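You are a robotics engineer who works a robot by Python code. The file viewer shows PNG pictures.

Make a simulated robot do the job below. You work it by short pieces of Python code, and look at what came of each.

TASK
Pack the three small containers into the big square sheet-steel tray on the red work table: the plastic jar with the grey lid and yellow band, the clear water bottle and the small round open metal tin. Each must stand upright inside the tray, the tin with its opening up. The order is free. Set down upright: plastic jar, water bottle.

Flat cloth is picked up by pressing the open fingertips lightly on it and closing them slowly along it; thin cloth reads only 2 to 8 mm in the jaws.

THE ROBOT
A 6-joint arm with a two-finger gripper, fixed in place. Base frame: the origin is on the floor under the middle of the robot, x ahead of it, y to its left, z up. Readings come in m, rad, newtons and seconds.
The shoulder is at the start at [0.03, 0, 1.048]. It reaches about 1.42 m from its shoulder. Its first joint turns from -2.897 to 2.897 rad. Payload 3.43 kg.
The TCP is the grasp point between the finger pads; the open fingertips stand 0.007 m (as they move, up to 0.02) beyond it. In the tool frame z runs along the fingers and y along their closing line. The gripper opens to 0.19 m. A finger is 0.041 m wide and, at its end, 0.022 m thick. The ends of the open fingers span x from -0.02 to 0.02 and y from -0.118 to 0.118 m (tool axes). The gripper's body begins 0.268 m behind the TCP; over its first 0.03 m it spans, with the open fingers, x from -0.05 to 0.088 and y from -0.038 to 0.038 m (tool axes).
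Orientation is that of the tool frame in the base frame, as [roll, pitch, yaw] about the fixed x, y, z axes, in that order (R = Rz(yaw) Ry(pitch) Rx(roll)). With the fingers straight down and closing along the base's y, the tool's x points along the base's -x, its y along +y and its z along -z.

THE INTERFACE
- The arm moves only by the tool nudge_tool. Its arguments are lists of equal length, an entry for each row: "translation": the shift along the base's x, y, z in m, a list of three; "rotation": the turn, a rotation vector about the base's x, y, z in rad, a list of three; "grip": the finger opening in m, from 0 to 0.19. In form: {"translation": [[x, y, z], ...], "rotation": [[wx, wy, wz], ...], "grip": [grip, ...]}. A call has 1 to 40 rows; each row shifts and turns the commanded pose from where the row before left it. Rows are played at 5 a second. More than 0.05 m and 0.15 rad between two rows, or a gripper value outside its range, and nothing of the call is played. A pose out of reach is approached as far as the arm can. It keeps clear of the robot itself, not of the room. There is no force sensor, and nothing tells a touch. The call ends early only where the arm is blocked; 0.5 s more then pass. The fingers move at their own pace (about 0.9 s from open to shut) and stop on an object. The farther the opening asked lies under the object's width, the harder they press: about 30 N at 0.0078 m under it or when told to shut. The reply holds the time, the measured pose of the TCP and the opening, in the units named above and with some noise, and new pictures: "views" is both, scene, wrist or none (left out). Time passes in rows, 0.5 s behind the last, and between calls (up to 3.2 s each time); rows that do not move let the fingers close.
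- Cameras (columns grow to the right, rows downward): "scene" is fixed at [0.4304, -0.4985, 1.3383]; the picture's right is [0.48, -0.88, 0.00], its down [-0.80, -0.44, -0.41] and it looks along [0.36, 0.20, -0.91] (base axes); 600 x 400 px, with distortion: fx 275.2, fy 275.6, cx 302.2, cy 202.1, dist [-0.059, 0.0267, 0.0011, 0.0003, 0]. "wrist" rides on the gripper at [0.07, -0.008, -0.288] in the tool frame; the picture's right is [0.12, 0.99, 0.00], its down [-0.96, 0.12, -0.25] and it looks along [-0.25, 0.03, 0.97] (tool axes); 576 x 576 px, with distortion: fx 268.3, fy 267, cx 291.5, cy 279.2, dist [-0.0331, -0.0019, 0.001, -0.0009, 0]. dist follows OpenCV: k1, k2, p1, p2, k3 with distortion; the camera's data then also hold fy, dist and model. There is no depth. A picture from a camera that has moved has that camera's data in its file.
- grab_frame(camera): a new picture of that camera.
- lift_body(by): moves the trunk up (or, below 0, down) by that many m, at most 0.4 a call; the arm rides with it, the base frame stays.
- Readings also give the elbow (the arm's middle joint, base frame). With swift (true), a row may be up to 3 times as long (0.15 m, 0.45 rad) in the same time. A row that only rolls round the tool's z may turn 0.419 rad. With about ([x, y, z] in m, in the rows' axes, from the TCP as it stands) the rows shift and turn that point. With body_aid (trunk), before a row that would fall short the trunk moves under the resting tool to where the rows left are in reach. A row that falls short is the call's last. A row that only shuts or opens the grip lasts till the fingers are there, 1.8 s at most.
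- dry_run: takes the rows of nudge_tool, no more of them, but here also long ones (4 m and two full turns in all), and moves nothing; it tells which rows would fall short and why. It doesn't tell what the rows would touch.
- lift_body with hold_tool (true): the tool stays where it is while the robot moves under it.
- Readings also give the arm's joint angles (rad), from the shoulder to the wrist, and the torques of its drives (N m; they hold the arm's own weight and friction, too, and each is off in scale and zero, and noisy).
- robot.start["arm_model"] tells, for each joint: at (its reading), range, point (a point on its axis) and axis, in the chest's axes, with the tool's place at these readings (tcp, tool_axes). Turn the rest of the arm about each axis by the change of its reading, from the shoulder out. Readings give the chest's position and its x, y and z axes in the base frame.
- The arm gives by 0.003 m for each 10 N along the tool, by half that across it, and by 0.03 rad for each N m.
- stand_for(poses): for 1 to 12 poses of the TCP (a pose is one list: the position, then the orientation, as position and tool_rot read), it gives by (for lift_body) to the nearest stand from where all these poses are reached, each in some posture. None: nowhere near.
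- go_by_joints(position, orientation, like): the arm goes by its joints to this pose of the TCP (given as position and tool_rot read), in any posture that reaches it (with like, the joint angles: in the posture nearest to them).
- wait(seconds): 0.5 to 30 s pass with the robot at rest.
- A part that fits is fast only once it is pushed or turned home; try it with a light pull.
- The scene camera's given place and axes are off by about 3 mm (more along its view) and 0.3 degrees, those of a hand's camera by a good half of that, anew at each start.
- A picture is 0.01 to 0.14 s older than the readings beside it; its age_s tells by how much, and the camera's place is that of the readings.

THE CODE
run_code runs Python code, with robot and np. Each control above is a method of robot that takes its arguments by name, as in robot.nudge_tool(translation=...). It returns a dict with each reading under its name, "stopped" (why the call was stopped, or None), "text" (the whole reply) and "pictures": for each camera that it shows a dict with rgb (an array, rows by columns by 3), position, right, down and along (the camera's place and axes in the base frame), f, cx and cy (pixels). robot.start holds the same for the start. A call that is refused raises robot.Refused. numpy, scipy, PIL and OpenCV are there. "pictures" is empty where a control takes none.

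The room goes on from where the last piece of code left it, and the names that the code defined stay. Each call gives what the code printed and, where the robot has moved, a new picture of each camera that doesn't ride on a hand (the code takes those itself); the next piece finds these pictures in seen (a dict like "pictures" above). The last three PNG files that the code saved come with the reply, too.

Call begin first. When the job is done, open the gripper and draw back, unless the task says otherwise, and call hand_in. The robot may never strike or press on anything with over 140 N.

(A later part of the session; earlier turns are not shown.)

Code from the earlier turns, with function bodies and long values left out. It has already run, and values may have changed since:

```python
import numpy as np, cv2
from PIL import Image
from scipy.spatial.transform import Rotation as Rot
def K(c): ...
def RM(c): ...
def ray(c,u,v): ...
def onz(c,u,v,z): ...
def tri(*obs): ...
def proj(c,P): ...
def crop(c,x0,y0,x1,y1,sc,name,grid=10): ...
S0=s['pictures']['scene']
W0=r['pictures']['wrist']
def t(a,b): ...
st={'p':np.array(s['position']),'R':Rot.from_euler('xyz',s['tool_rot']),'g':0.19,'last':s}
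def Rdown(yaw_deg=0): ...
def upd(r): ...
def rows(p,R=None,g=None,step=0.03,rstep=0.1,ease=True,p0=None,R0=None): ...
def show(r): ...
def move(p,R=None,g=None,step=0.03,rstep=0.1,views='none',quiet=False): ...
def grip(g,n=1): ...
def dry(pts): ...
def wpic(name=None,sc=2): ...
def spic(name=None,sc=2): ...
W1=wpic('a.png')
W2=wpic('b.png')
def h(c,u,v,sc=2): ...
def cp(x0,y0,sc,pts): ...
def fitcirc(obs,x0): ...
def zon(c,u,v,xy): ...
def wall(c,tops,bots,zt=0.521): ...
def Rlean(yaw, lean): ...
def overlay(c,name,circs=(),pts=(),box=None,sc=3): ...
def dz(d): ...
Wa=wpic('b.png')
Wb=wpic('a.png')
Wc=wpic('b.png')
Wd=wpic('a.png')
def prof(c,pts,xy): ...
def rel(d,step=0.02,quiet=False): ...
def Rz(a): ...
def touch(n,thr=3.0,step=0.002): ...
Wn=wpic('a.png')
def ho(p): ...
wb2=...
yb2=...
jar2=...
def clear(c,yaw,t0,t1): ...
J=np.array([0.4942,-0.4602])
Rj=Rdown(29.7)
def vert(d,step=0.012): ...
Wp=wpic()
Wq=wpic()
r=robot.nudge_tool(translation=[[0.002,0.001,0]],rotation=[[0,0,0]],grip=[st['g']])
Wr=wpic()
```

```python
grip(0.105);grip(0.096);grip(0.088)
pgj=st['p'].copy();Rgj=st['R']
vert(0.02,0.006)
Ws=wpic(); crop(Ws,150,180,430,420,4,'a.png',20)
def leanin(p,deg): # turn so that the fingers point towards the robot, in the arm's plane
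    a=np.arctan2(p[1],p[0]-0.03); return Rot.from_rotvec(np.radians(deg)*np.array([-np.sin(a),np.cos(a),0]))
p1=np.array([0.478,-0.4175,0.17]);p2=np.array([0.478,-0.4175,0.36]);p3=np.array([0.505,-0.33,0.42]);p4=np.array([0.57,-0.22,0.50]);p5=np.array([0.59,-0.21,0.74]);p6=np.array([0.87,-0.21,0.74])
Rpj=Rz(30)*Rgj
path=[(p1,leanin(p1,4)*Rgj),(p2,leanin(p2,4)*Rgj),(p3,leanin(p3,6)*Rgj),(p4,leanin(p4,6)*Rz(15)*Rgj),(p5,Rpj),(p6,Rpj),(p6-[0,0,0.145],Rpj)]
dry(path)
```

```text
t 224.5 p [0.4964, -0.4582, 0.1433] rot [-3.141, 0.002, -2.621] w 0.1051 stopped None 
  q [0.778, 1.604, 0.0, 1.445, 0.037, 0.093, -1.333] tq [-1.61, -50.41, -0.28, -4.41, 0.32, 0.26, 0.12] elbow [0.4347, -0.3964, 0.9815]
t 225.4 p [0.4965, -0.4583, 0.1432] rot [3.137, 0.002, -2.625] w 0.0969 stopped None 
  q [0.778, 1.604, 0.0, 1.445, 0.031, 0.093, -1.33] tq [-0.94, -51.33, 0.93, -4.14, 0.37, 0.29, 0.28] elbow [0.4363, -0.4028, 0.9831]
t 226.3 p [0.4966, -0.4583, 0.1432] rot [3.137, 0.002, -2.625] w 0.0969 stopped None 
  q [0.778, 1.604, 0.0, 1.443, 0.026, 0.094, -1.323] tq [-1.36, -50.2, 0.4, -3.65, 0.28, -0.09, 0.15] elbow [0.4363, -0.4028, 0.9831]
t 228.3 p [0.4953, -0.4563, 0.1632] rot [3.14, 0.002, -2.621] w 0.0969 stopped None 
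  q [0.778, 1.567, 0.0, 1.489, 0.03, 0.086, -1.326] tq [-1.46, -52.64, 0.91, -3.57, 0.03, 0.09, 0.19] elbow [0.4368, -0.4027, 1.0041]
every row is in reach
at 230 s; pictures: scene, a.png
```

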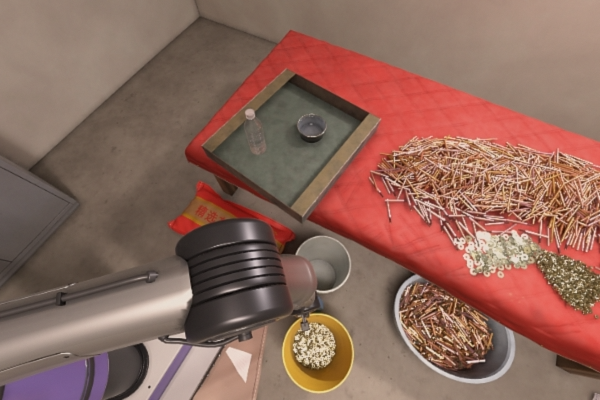

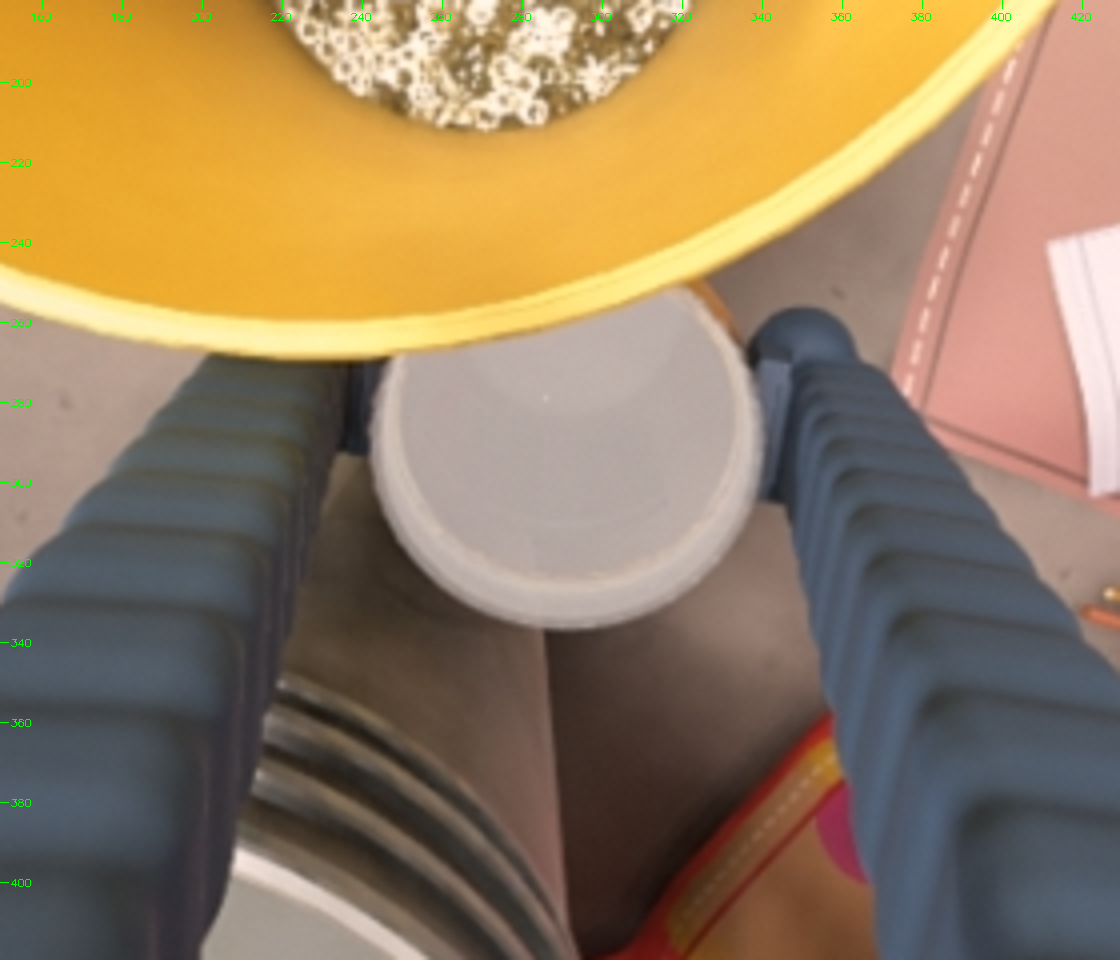

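```python
p1=np.array([0.475,-0.417,0.17])
move(p1,leanin(p1,4)*Rgj,step=0.008,rstep=0.015)
Wt=wpic(); crop(Wt,130,160,450,440,3,'a.png',20)
vert(0.10,0.012)
Wu=wpic(); crop(Wu,130,160,450,440,3,'b.png',20)
```

```text
t 235.7 p [0.4762, -0.4176, 0.1695] rot [3.067, -0.022, -2.629] w 0.0969 stopped None 
  q [0.756, 1.555, 0.0, 1.518, 0.014, 0.145, -1.281] tq [-1.51, -51.55, -0.1, -2.8, 0.36, 0.19, 0.1] elbow [0.4474, -0.3905, 1.015]
t 239.8 p [0.4769, -0.418, 0.2718] rot [3.067, -0.021, -2.63] w 0.0969 stopped None 
  q [0.754, 1.379, 0.0, 1.693, 0.016, 0.147, -1.283] tq [-2.49, -49.37, 0.21, -2.54, 0.09, 0.27, 0.18] elbow [0.4453, -0.3882, 1.1122]
at 241 s; pictures: scene, a.png, b.png
```

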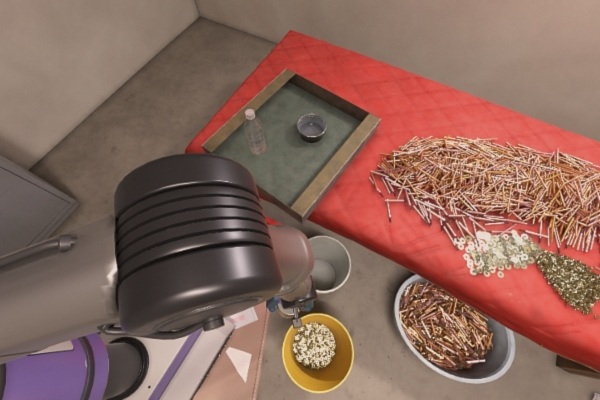

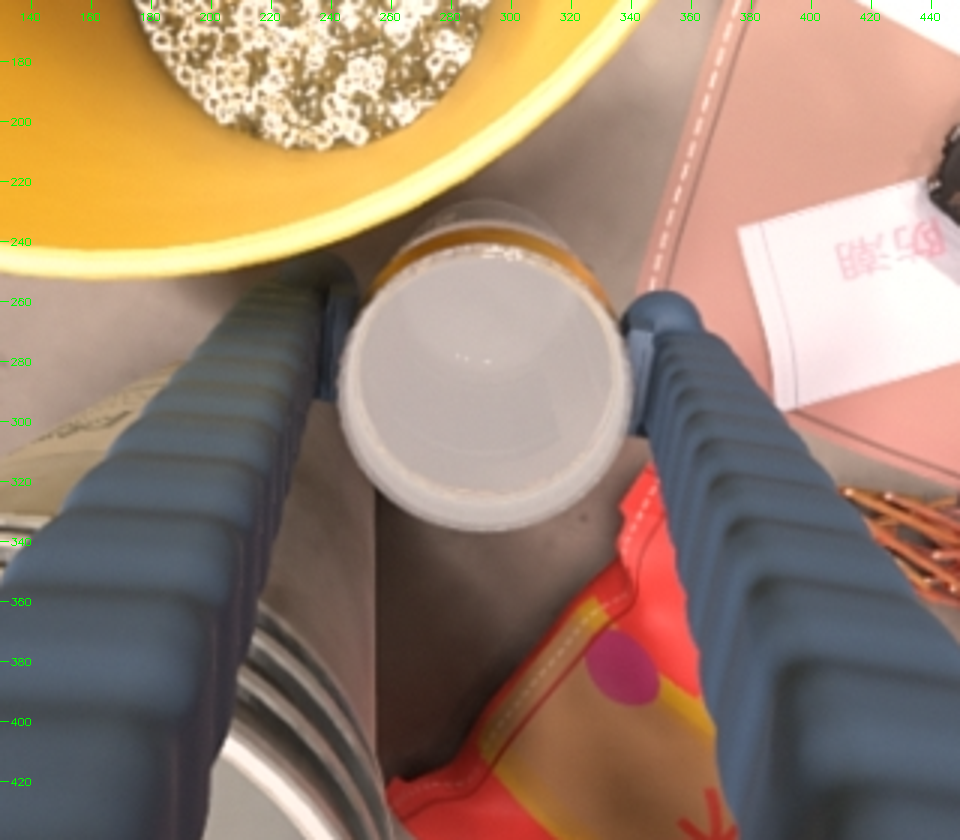

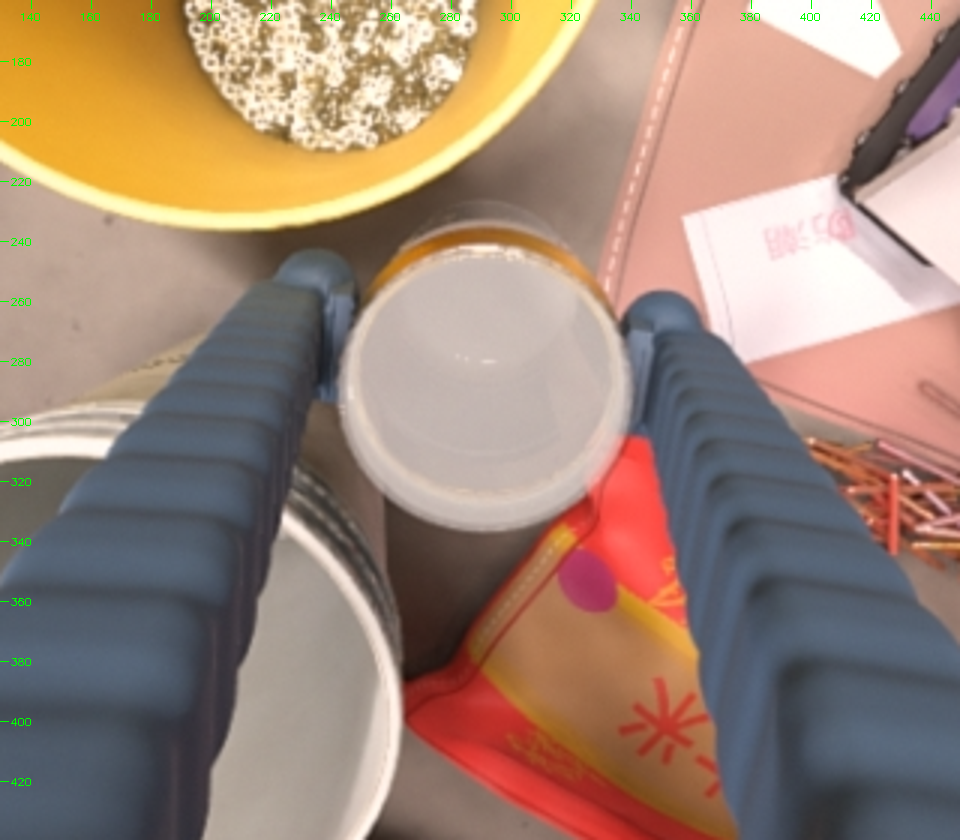

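```python
vert(0.09,0.015)
for p,R in path[2:6]:
    move(p,R,step=0.025,rstep=0.05)
move([0.87,-0.21,0.62],Rpj,step=0.015)
Wv=wpic('a.png')
S=spic(); crop(S,200,60,360,220,6,'b.png',20)
```

```text
t 246.4 p [0.4771, -0.4186, 0.3593] rot [3.067, -0.021, -2.63] w 0.0969 stopped None 
  q [0.754, 1.227, 0.0, 1.805, 0.012, 0.187, -1.279] tq [-0.94, -48.77, 0.7, -5.29, 0.24, 0.29, 0.05] elbow [0.4317, -0.3759, 1.1983]
t 248.9 p [0.5059, -0.3304, 0.4216] rot [3.044, -0.042, -2.624] w 0.0969 stopped None 
  q [0.613, 1.115, 0.0, 1.922, 0.023, 0.209, -1.15] tq [-1.54, -47.18, 0.64, -4.34, 0.29, 0.31, 0.09] elbow [0.4638, -0.3058, 1.2597]
t 251.5 p [0.5696, -0.2184, 0.4993] rot [3.04, -0.042, -2.359] w 0.0969 stopped None 
  q [0.387, 0.983, 0.0, 1.965, 0.002, 0.304, -1.168] tq [-1.28, -46.07, 1.11, -5.17, 0.01, 0.41, 0.14] elbow [0.4925, -0.1891, 1.325]
t 254.8 p [0.5891, -0.2112, 0.7402] rot [3.136, 0.005, -2.105] w 0.0969 stopped None 
  q [0.367, 0.565, 0.0, 2.046, 0.012, 0.538, -1.414] tq [-1.39, -37.83, 0.65, -11.71, 0.29, 0.09, 0.1] elbow [0.3532, -0.1236, 1.5035]
t 258.6 p [0.87, -0.2082, 0.7395] rot [-3.138, 0.004, -2.097] w 0.0969 stopped None 
  q [0.244, 0.918, 0.0, 1.243, 0.003, 0.977, -1.292] tq [-0.79, -53.66, -0.01, -15.42, 0.27, 0.01, 0.11] elbow [0.4963, -0.1158, 1.3561]
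t 261.6 p [0.8692, -0.2113, 0.6214] rot [3.137, -0.001, -2.105] w 0.0969 stopped None 
  q [0.248, 1.049, 0.0, 1.257, 0.003, 0.84, -1.286] tq [-0.86, -55.71, 0.74, -15.87, 0.08, 0.17, 0.19] elbow [0.531, -0.1283, 1.2944]
at 264 s; pictures: scene, a.png, b.png
```

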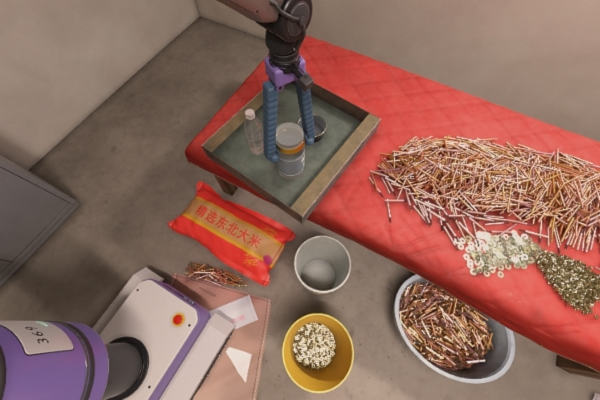

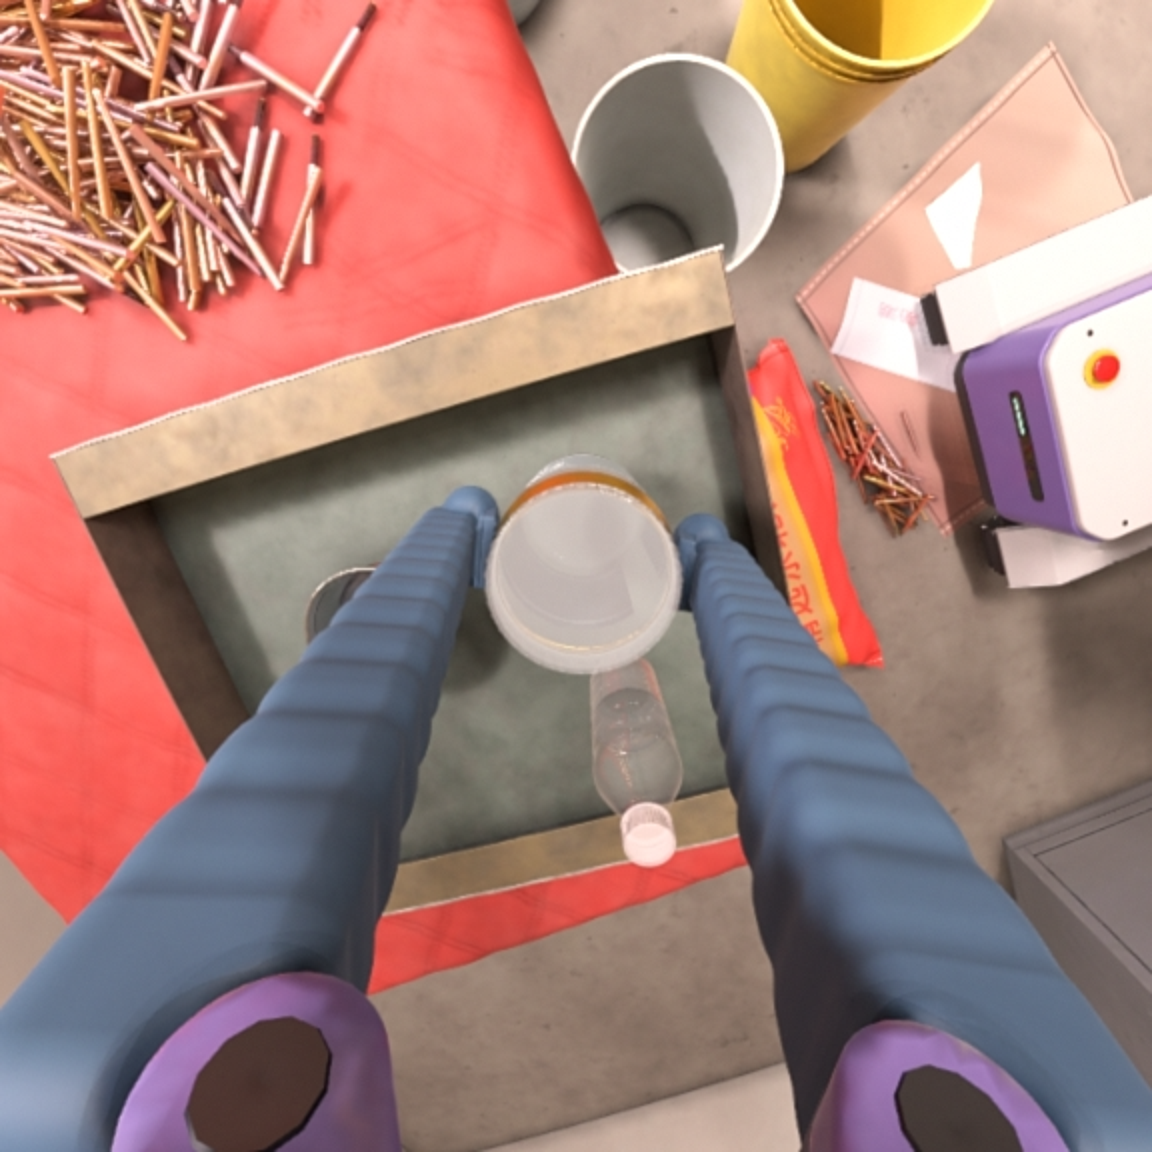

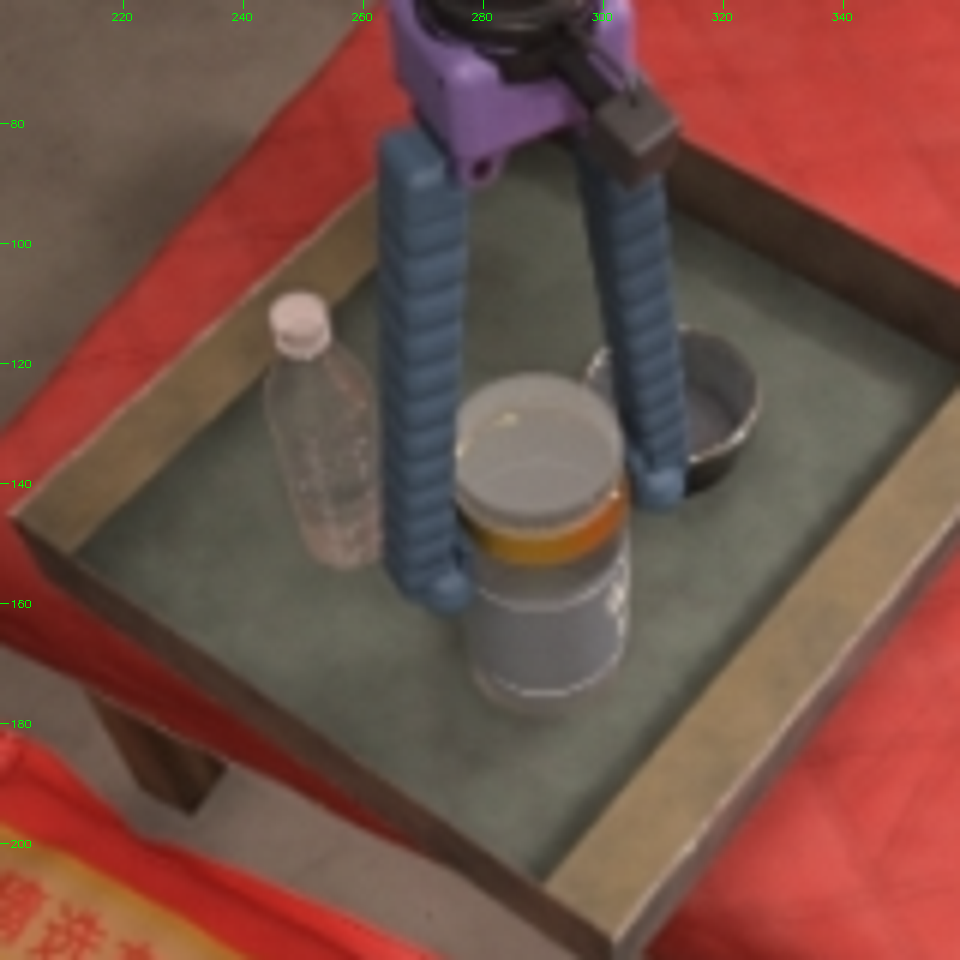

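```python
dz(-0.011)
print(touch(11,4.0))
```

```text
z 0.6110 rot [3.137, -0.001, -2.105] w 0.0969 tq [-1.91, -53.26, 0.1, -14.07, 0.55, 0.31, 0.14] None
z 0.6082 rot [3.137, -0.001, -2.105] w 0.0969 tq [-1.37, -54.82, 0.5, -14.67, 0.33, 0.25, 0.2] None
z 0.6051 rot [3.134, -0.001, -2.106] w 0.0969 tq [-0.71, -55.09, 1.23, -14.06, 0.38, 0.21, -0.05] None
z 0.6051 rot [3.136, 0.001, -2.105] w 0.0969 tq [-1.88, -55.86, 1.39, -15.31, 0.38, 0.21, 0.08] None
z 0.6008 rot [3.133, 0.0, -2.106] w 0.0969 tq [-1.71, -55.38, 0.31, -14.47, 0.21, 0.12, 0.05] None
z 0.6012 rot [3.135, -0.001, -2.106] w 0.0969 tq [-2.37, -55.17, 0.91, -13.47, 0.29, 0.32, 0.21] None
z 0.5988 rot [3.136, 0.001, -2.106] w 0.0969 tq [-2.28, -56.14, 1.02, -13.7, 0.16, 0.01, 0.18] None
z 0.5976 rot [3.137, -0.001, -2.105] w 0.0969 tq [-2.21, -55.7, 0.86, -14.17, 0.25, 0.05, 0.12] None
z 0.5976 rot [3.139, -0.002, -2.105] w 0.0969 tq [-1.91, -51.02, -0.13, -12.98, 0.66, -0.27, 0.26] None
touch 5.715714285714284
True
at 275 s; pictures: scene
```

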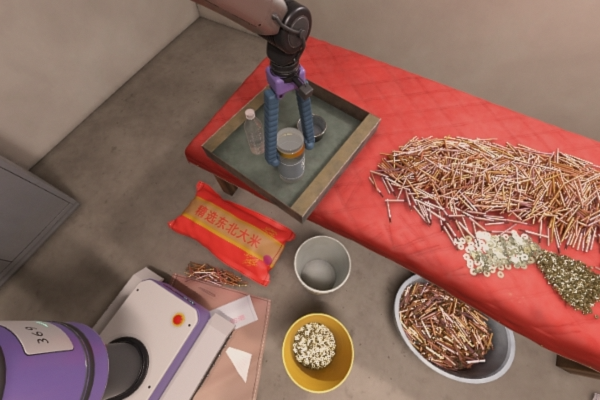

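```python
grip(0.096);grip(0.103);grip(0.135)
vert(0.17,0.02)
move([0.70,-0.05,0.80],Rdown(0),g=0.19)
robot.wait(seconds=3)
Wz=wpic('a.png')
Sz=spic()
overlay(Sz,'b.png',[(0.869,-0.211,0.453+0.197,0.0435),(0.869,-0.211,0.453,0.047),(0.9006,-0.045,0.653,0.0155),(0.9006,-0.045,0.453,0.028),(1.061,-0.19,0.507,0.0546)],[],(190,55,400,230),5)
d=np.abs(Sz['rgb'].astype(int)-S0['rgb'].astype(int)).max(2)
Image.fromarray(np.clip(d*3,0,255).astype(np.uint8)).resize((1200,800)).save('c.png')
```

```text
t 279.7 p [0.8701, -0.2095, 0.5936] rot [3.137, -0.001, -2.105] w 0.0977 stopped None 
  q [0.248, 1.082, 0.0, 1.251, 0.003, 0.812, -1.286] tq [-0.43, -55.22, -0.13, -13.54, 0.17, 0.14, 0.04] elbow [0.5393, -0.1325, 1.2724]
t 280.8 p [0.8705, -0.2098, 0.5938] rot [3.135, 0.0, -2.105] w 0.103 stopped None 
  q [0.248, 1.084, 0.0, 1.246, 0.003, 0.817, -1.286] tq [-1.52, -54.78, 0.63, -13.11, 0.28, 0.12, 0.06] elbow [0.54, -0.1281, 1.2749]
t 281.7 p [0.8703, -0.2111, 0.595] rot [3.135, 0.0, -2.105] w 0.1352 stopped None 
  q [0.248, 1.084, 0.0, 1.244, 0.003, 0.819, -1.288] tq [-1.77, -53.77, 1.59, -14.64, 0.3, 0.18, 0.11] elbow [0.5385, -0.1305, 1.276]
t 285.4 p [0.8685, -0.2138, 0.7629] rot [3.135, 0.0, -2.105] w 0.1352 stopped None 
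  q [0.25, 0.904, 0.0, 1.21, 0.002, 1.031, -1.288] tq [-1.23, -52.34, -0.26, -15.59, 0.41, 0.1, 0.07] elbow [0.4911, -0.1168, 1.3616]
t 289.0 p [0.699, -0.0465, 0.8016] rot [3.139, 0.003, -3.136] w 0.19 stopped None 
  q [0.072, 0.567, 0.0, 1.829, 0.003, 0.74, -0.08] tq [-1.45, -37.95, 1.09, -13.63, 0.41, 0.26, 0.15] elbow [0.3733, -0.0266, 1.5037]
at 294 s; pictures: scene, a.png, b.png, c.png
```

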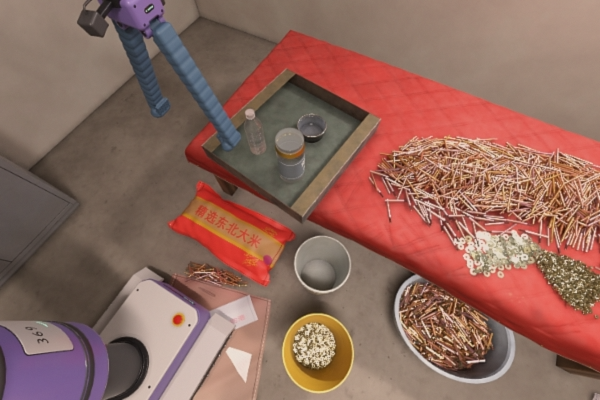

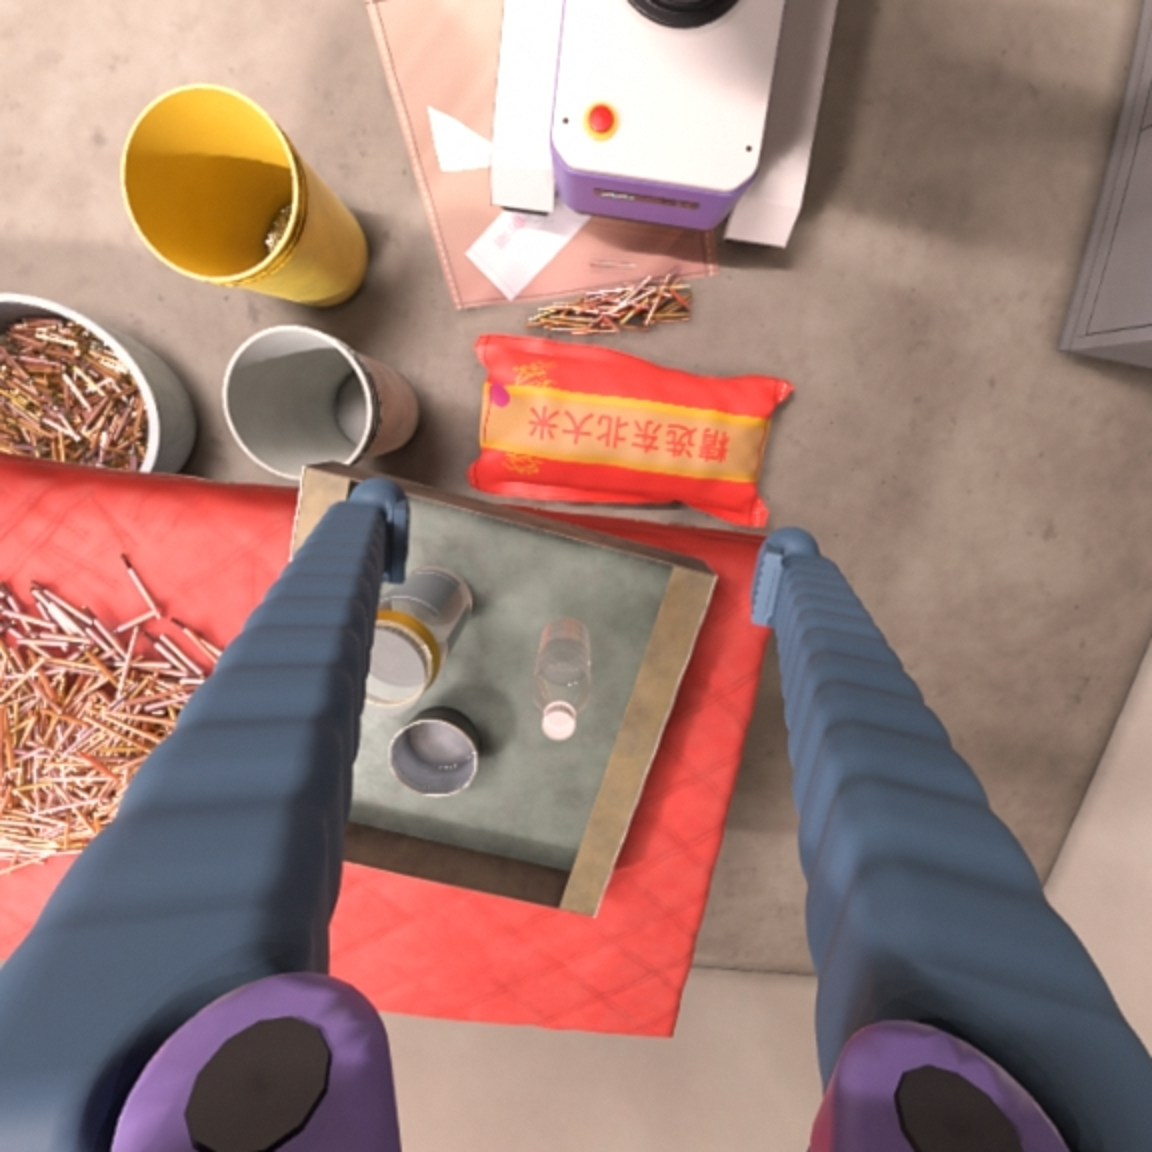

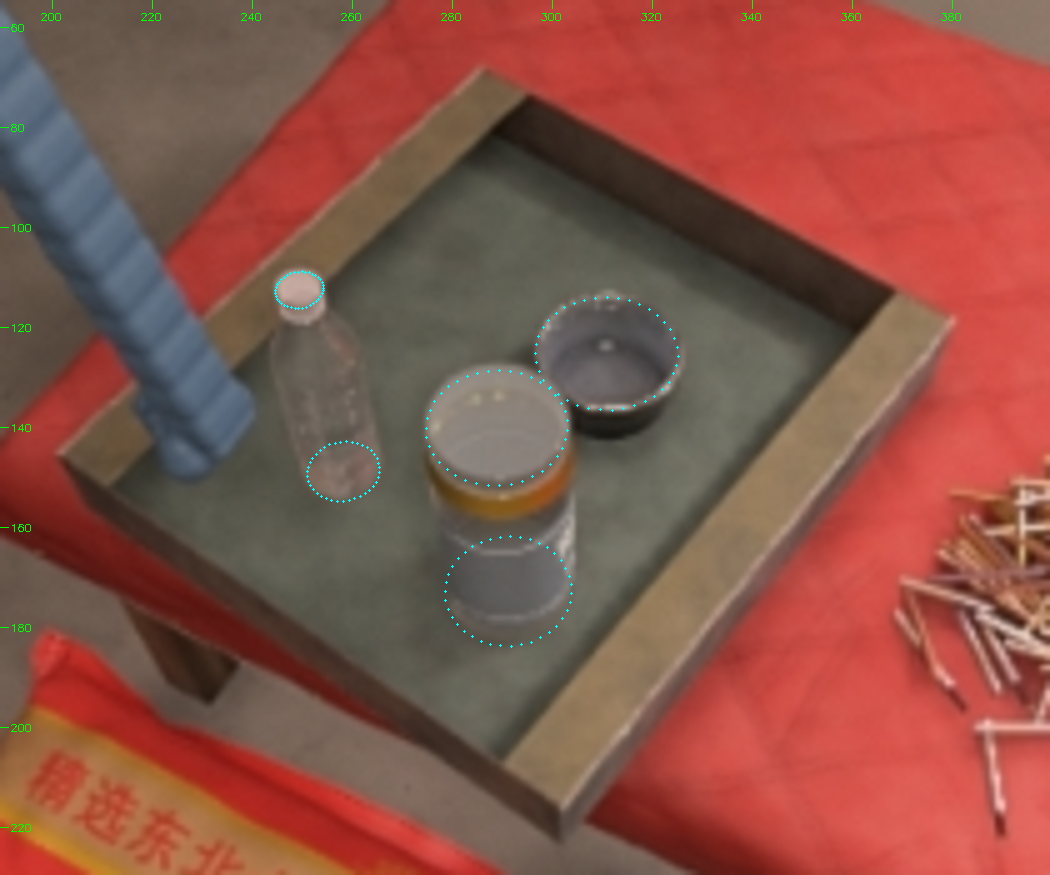

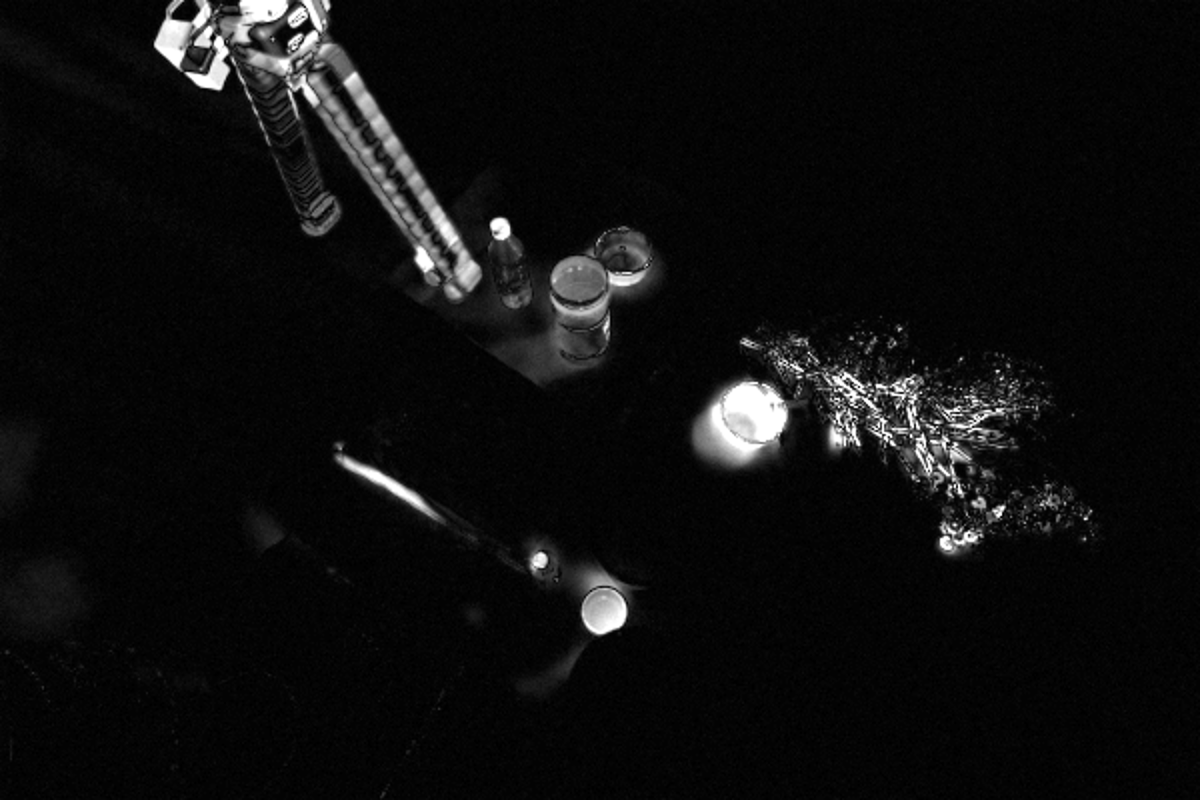

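```python
a=crop(S0,360,150,570,290,5,'a.png',20);b=crop(Sz,360,150,570,290,5,'a.png',20)
Image.fromarray(np.vstack([a,b])).save('a.png')
a=crop(S0,155,170,305,300,5,'b.png',20);b=crop(Sz,155,170,305,300,5,'b.png',20)
Image.fromarray(np.hstack([a,b])).save('b.png')
# rice bag and heap in the wrist pictures over time, laid flat onto one plane
def ortho(c,x0,x1,y0,y1,z,res=0.002):
    X,Y=np.meshgrid(np.arange(x0,x1,res),np.arange(y0,y1,res),indexing='ij')
    q=proj(c,np.c_[X.ravel(),Y.ravel(),np.full(X.size,z)]).reshape(*X.shape,2).astype(np.float32)
    return cv2.remap(c['rgb'],q[...,0],q[...,1],cv2.INTER_LINEAR)
L=[W0,W1,W2,Wa,Wb,Wc,Wd,Wn,Wz]
ims=[ortho(c,0.42,0.80,-0.33,0.32,0.04) for c in L]
Image.fromarray(np.vstack([np.hstack(ims[i:i+3]) for i in (0,3,6)])).resize((1463,860)).save('c.png')
```

```text
at 294 s; pictures: a.png, b.png, c.png
```

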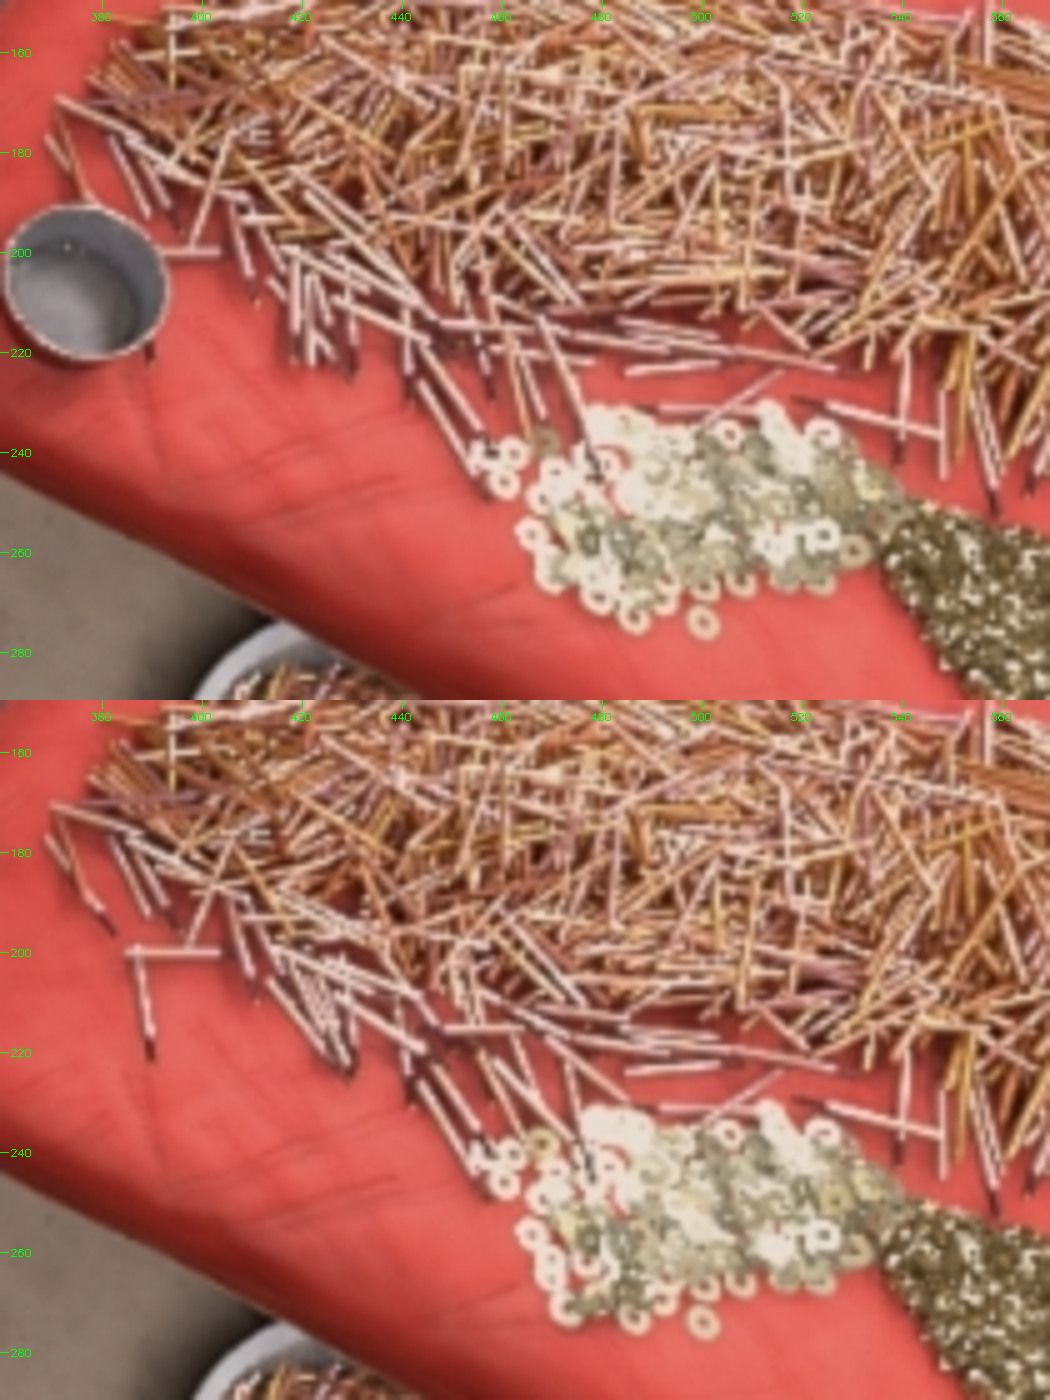

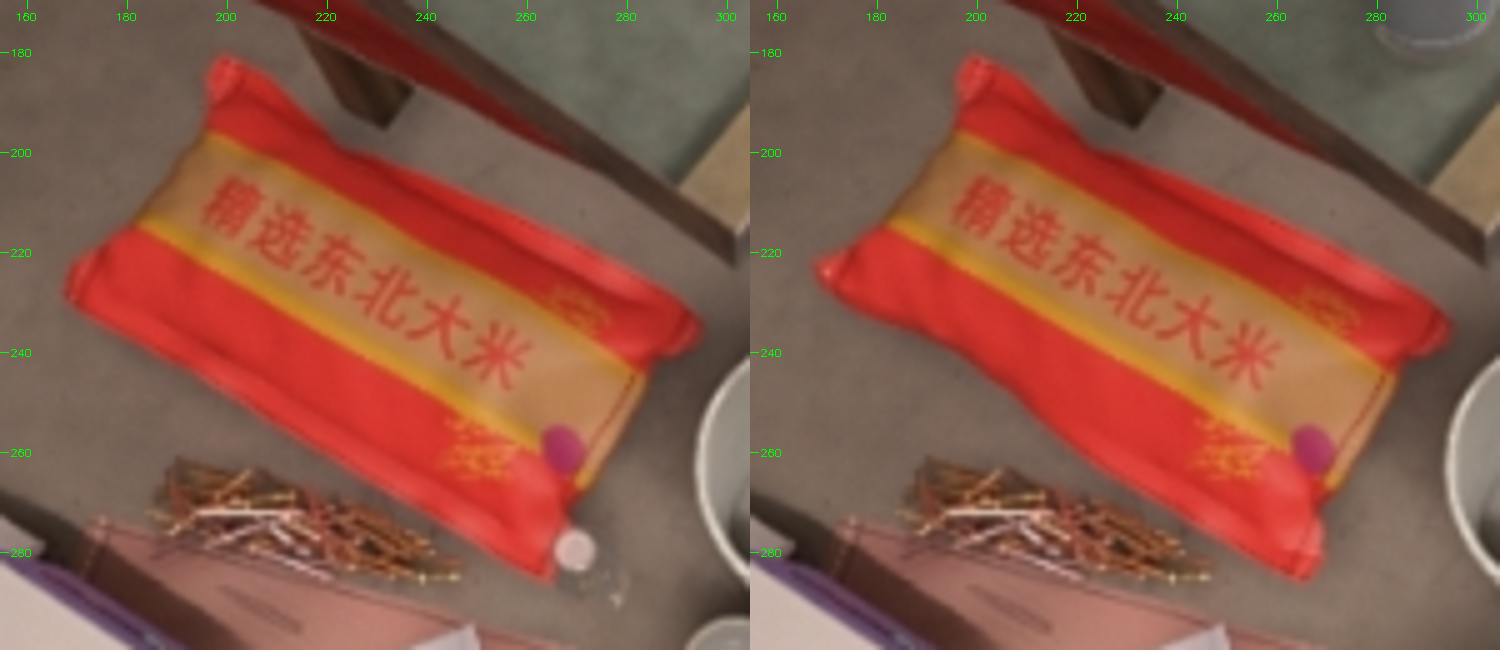

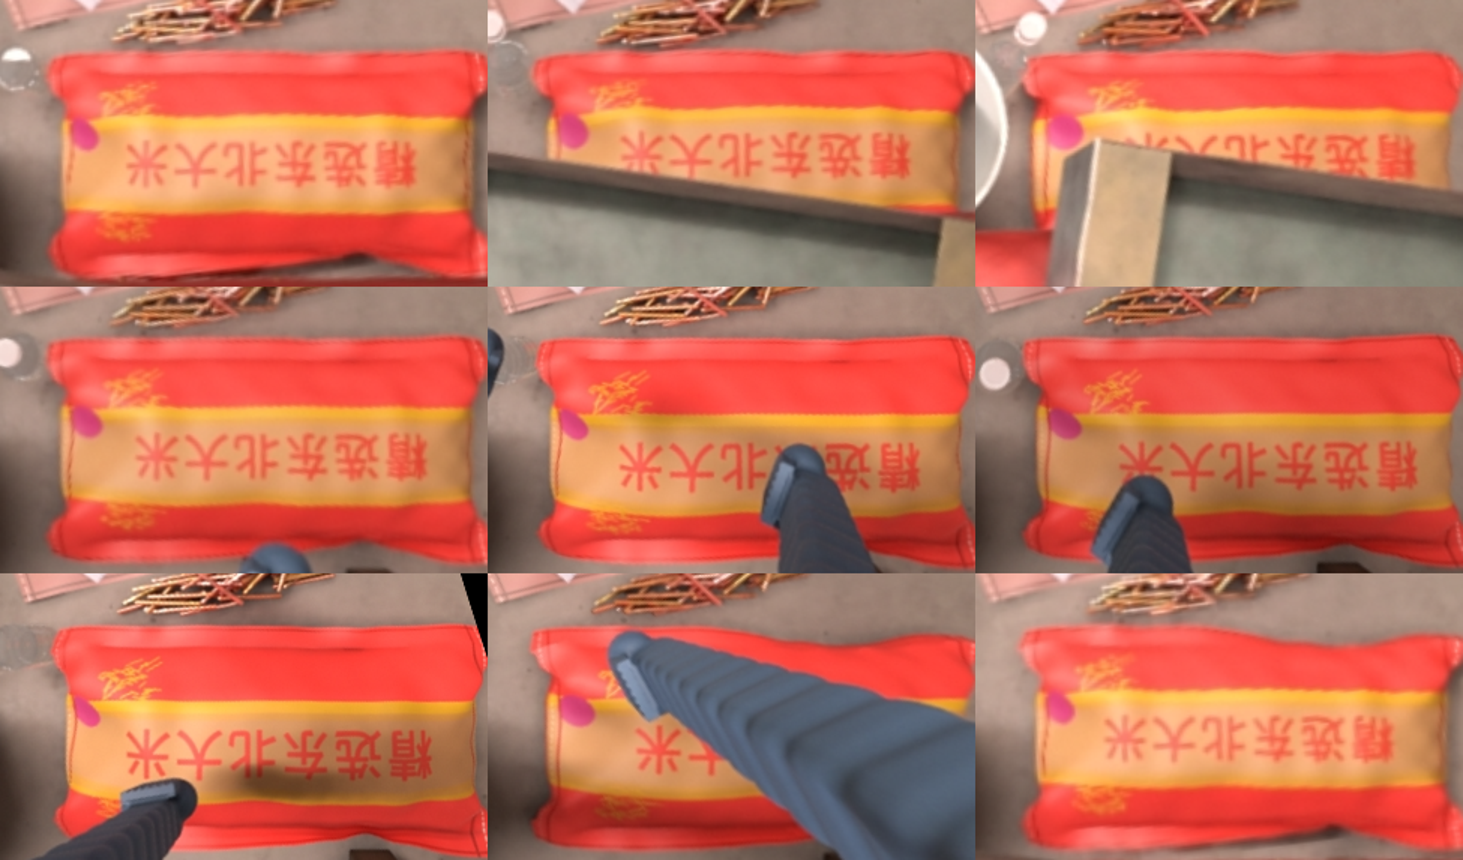

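Request:
hand_in()

```text
Handed in.
```

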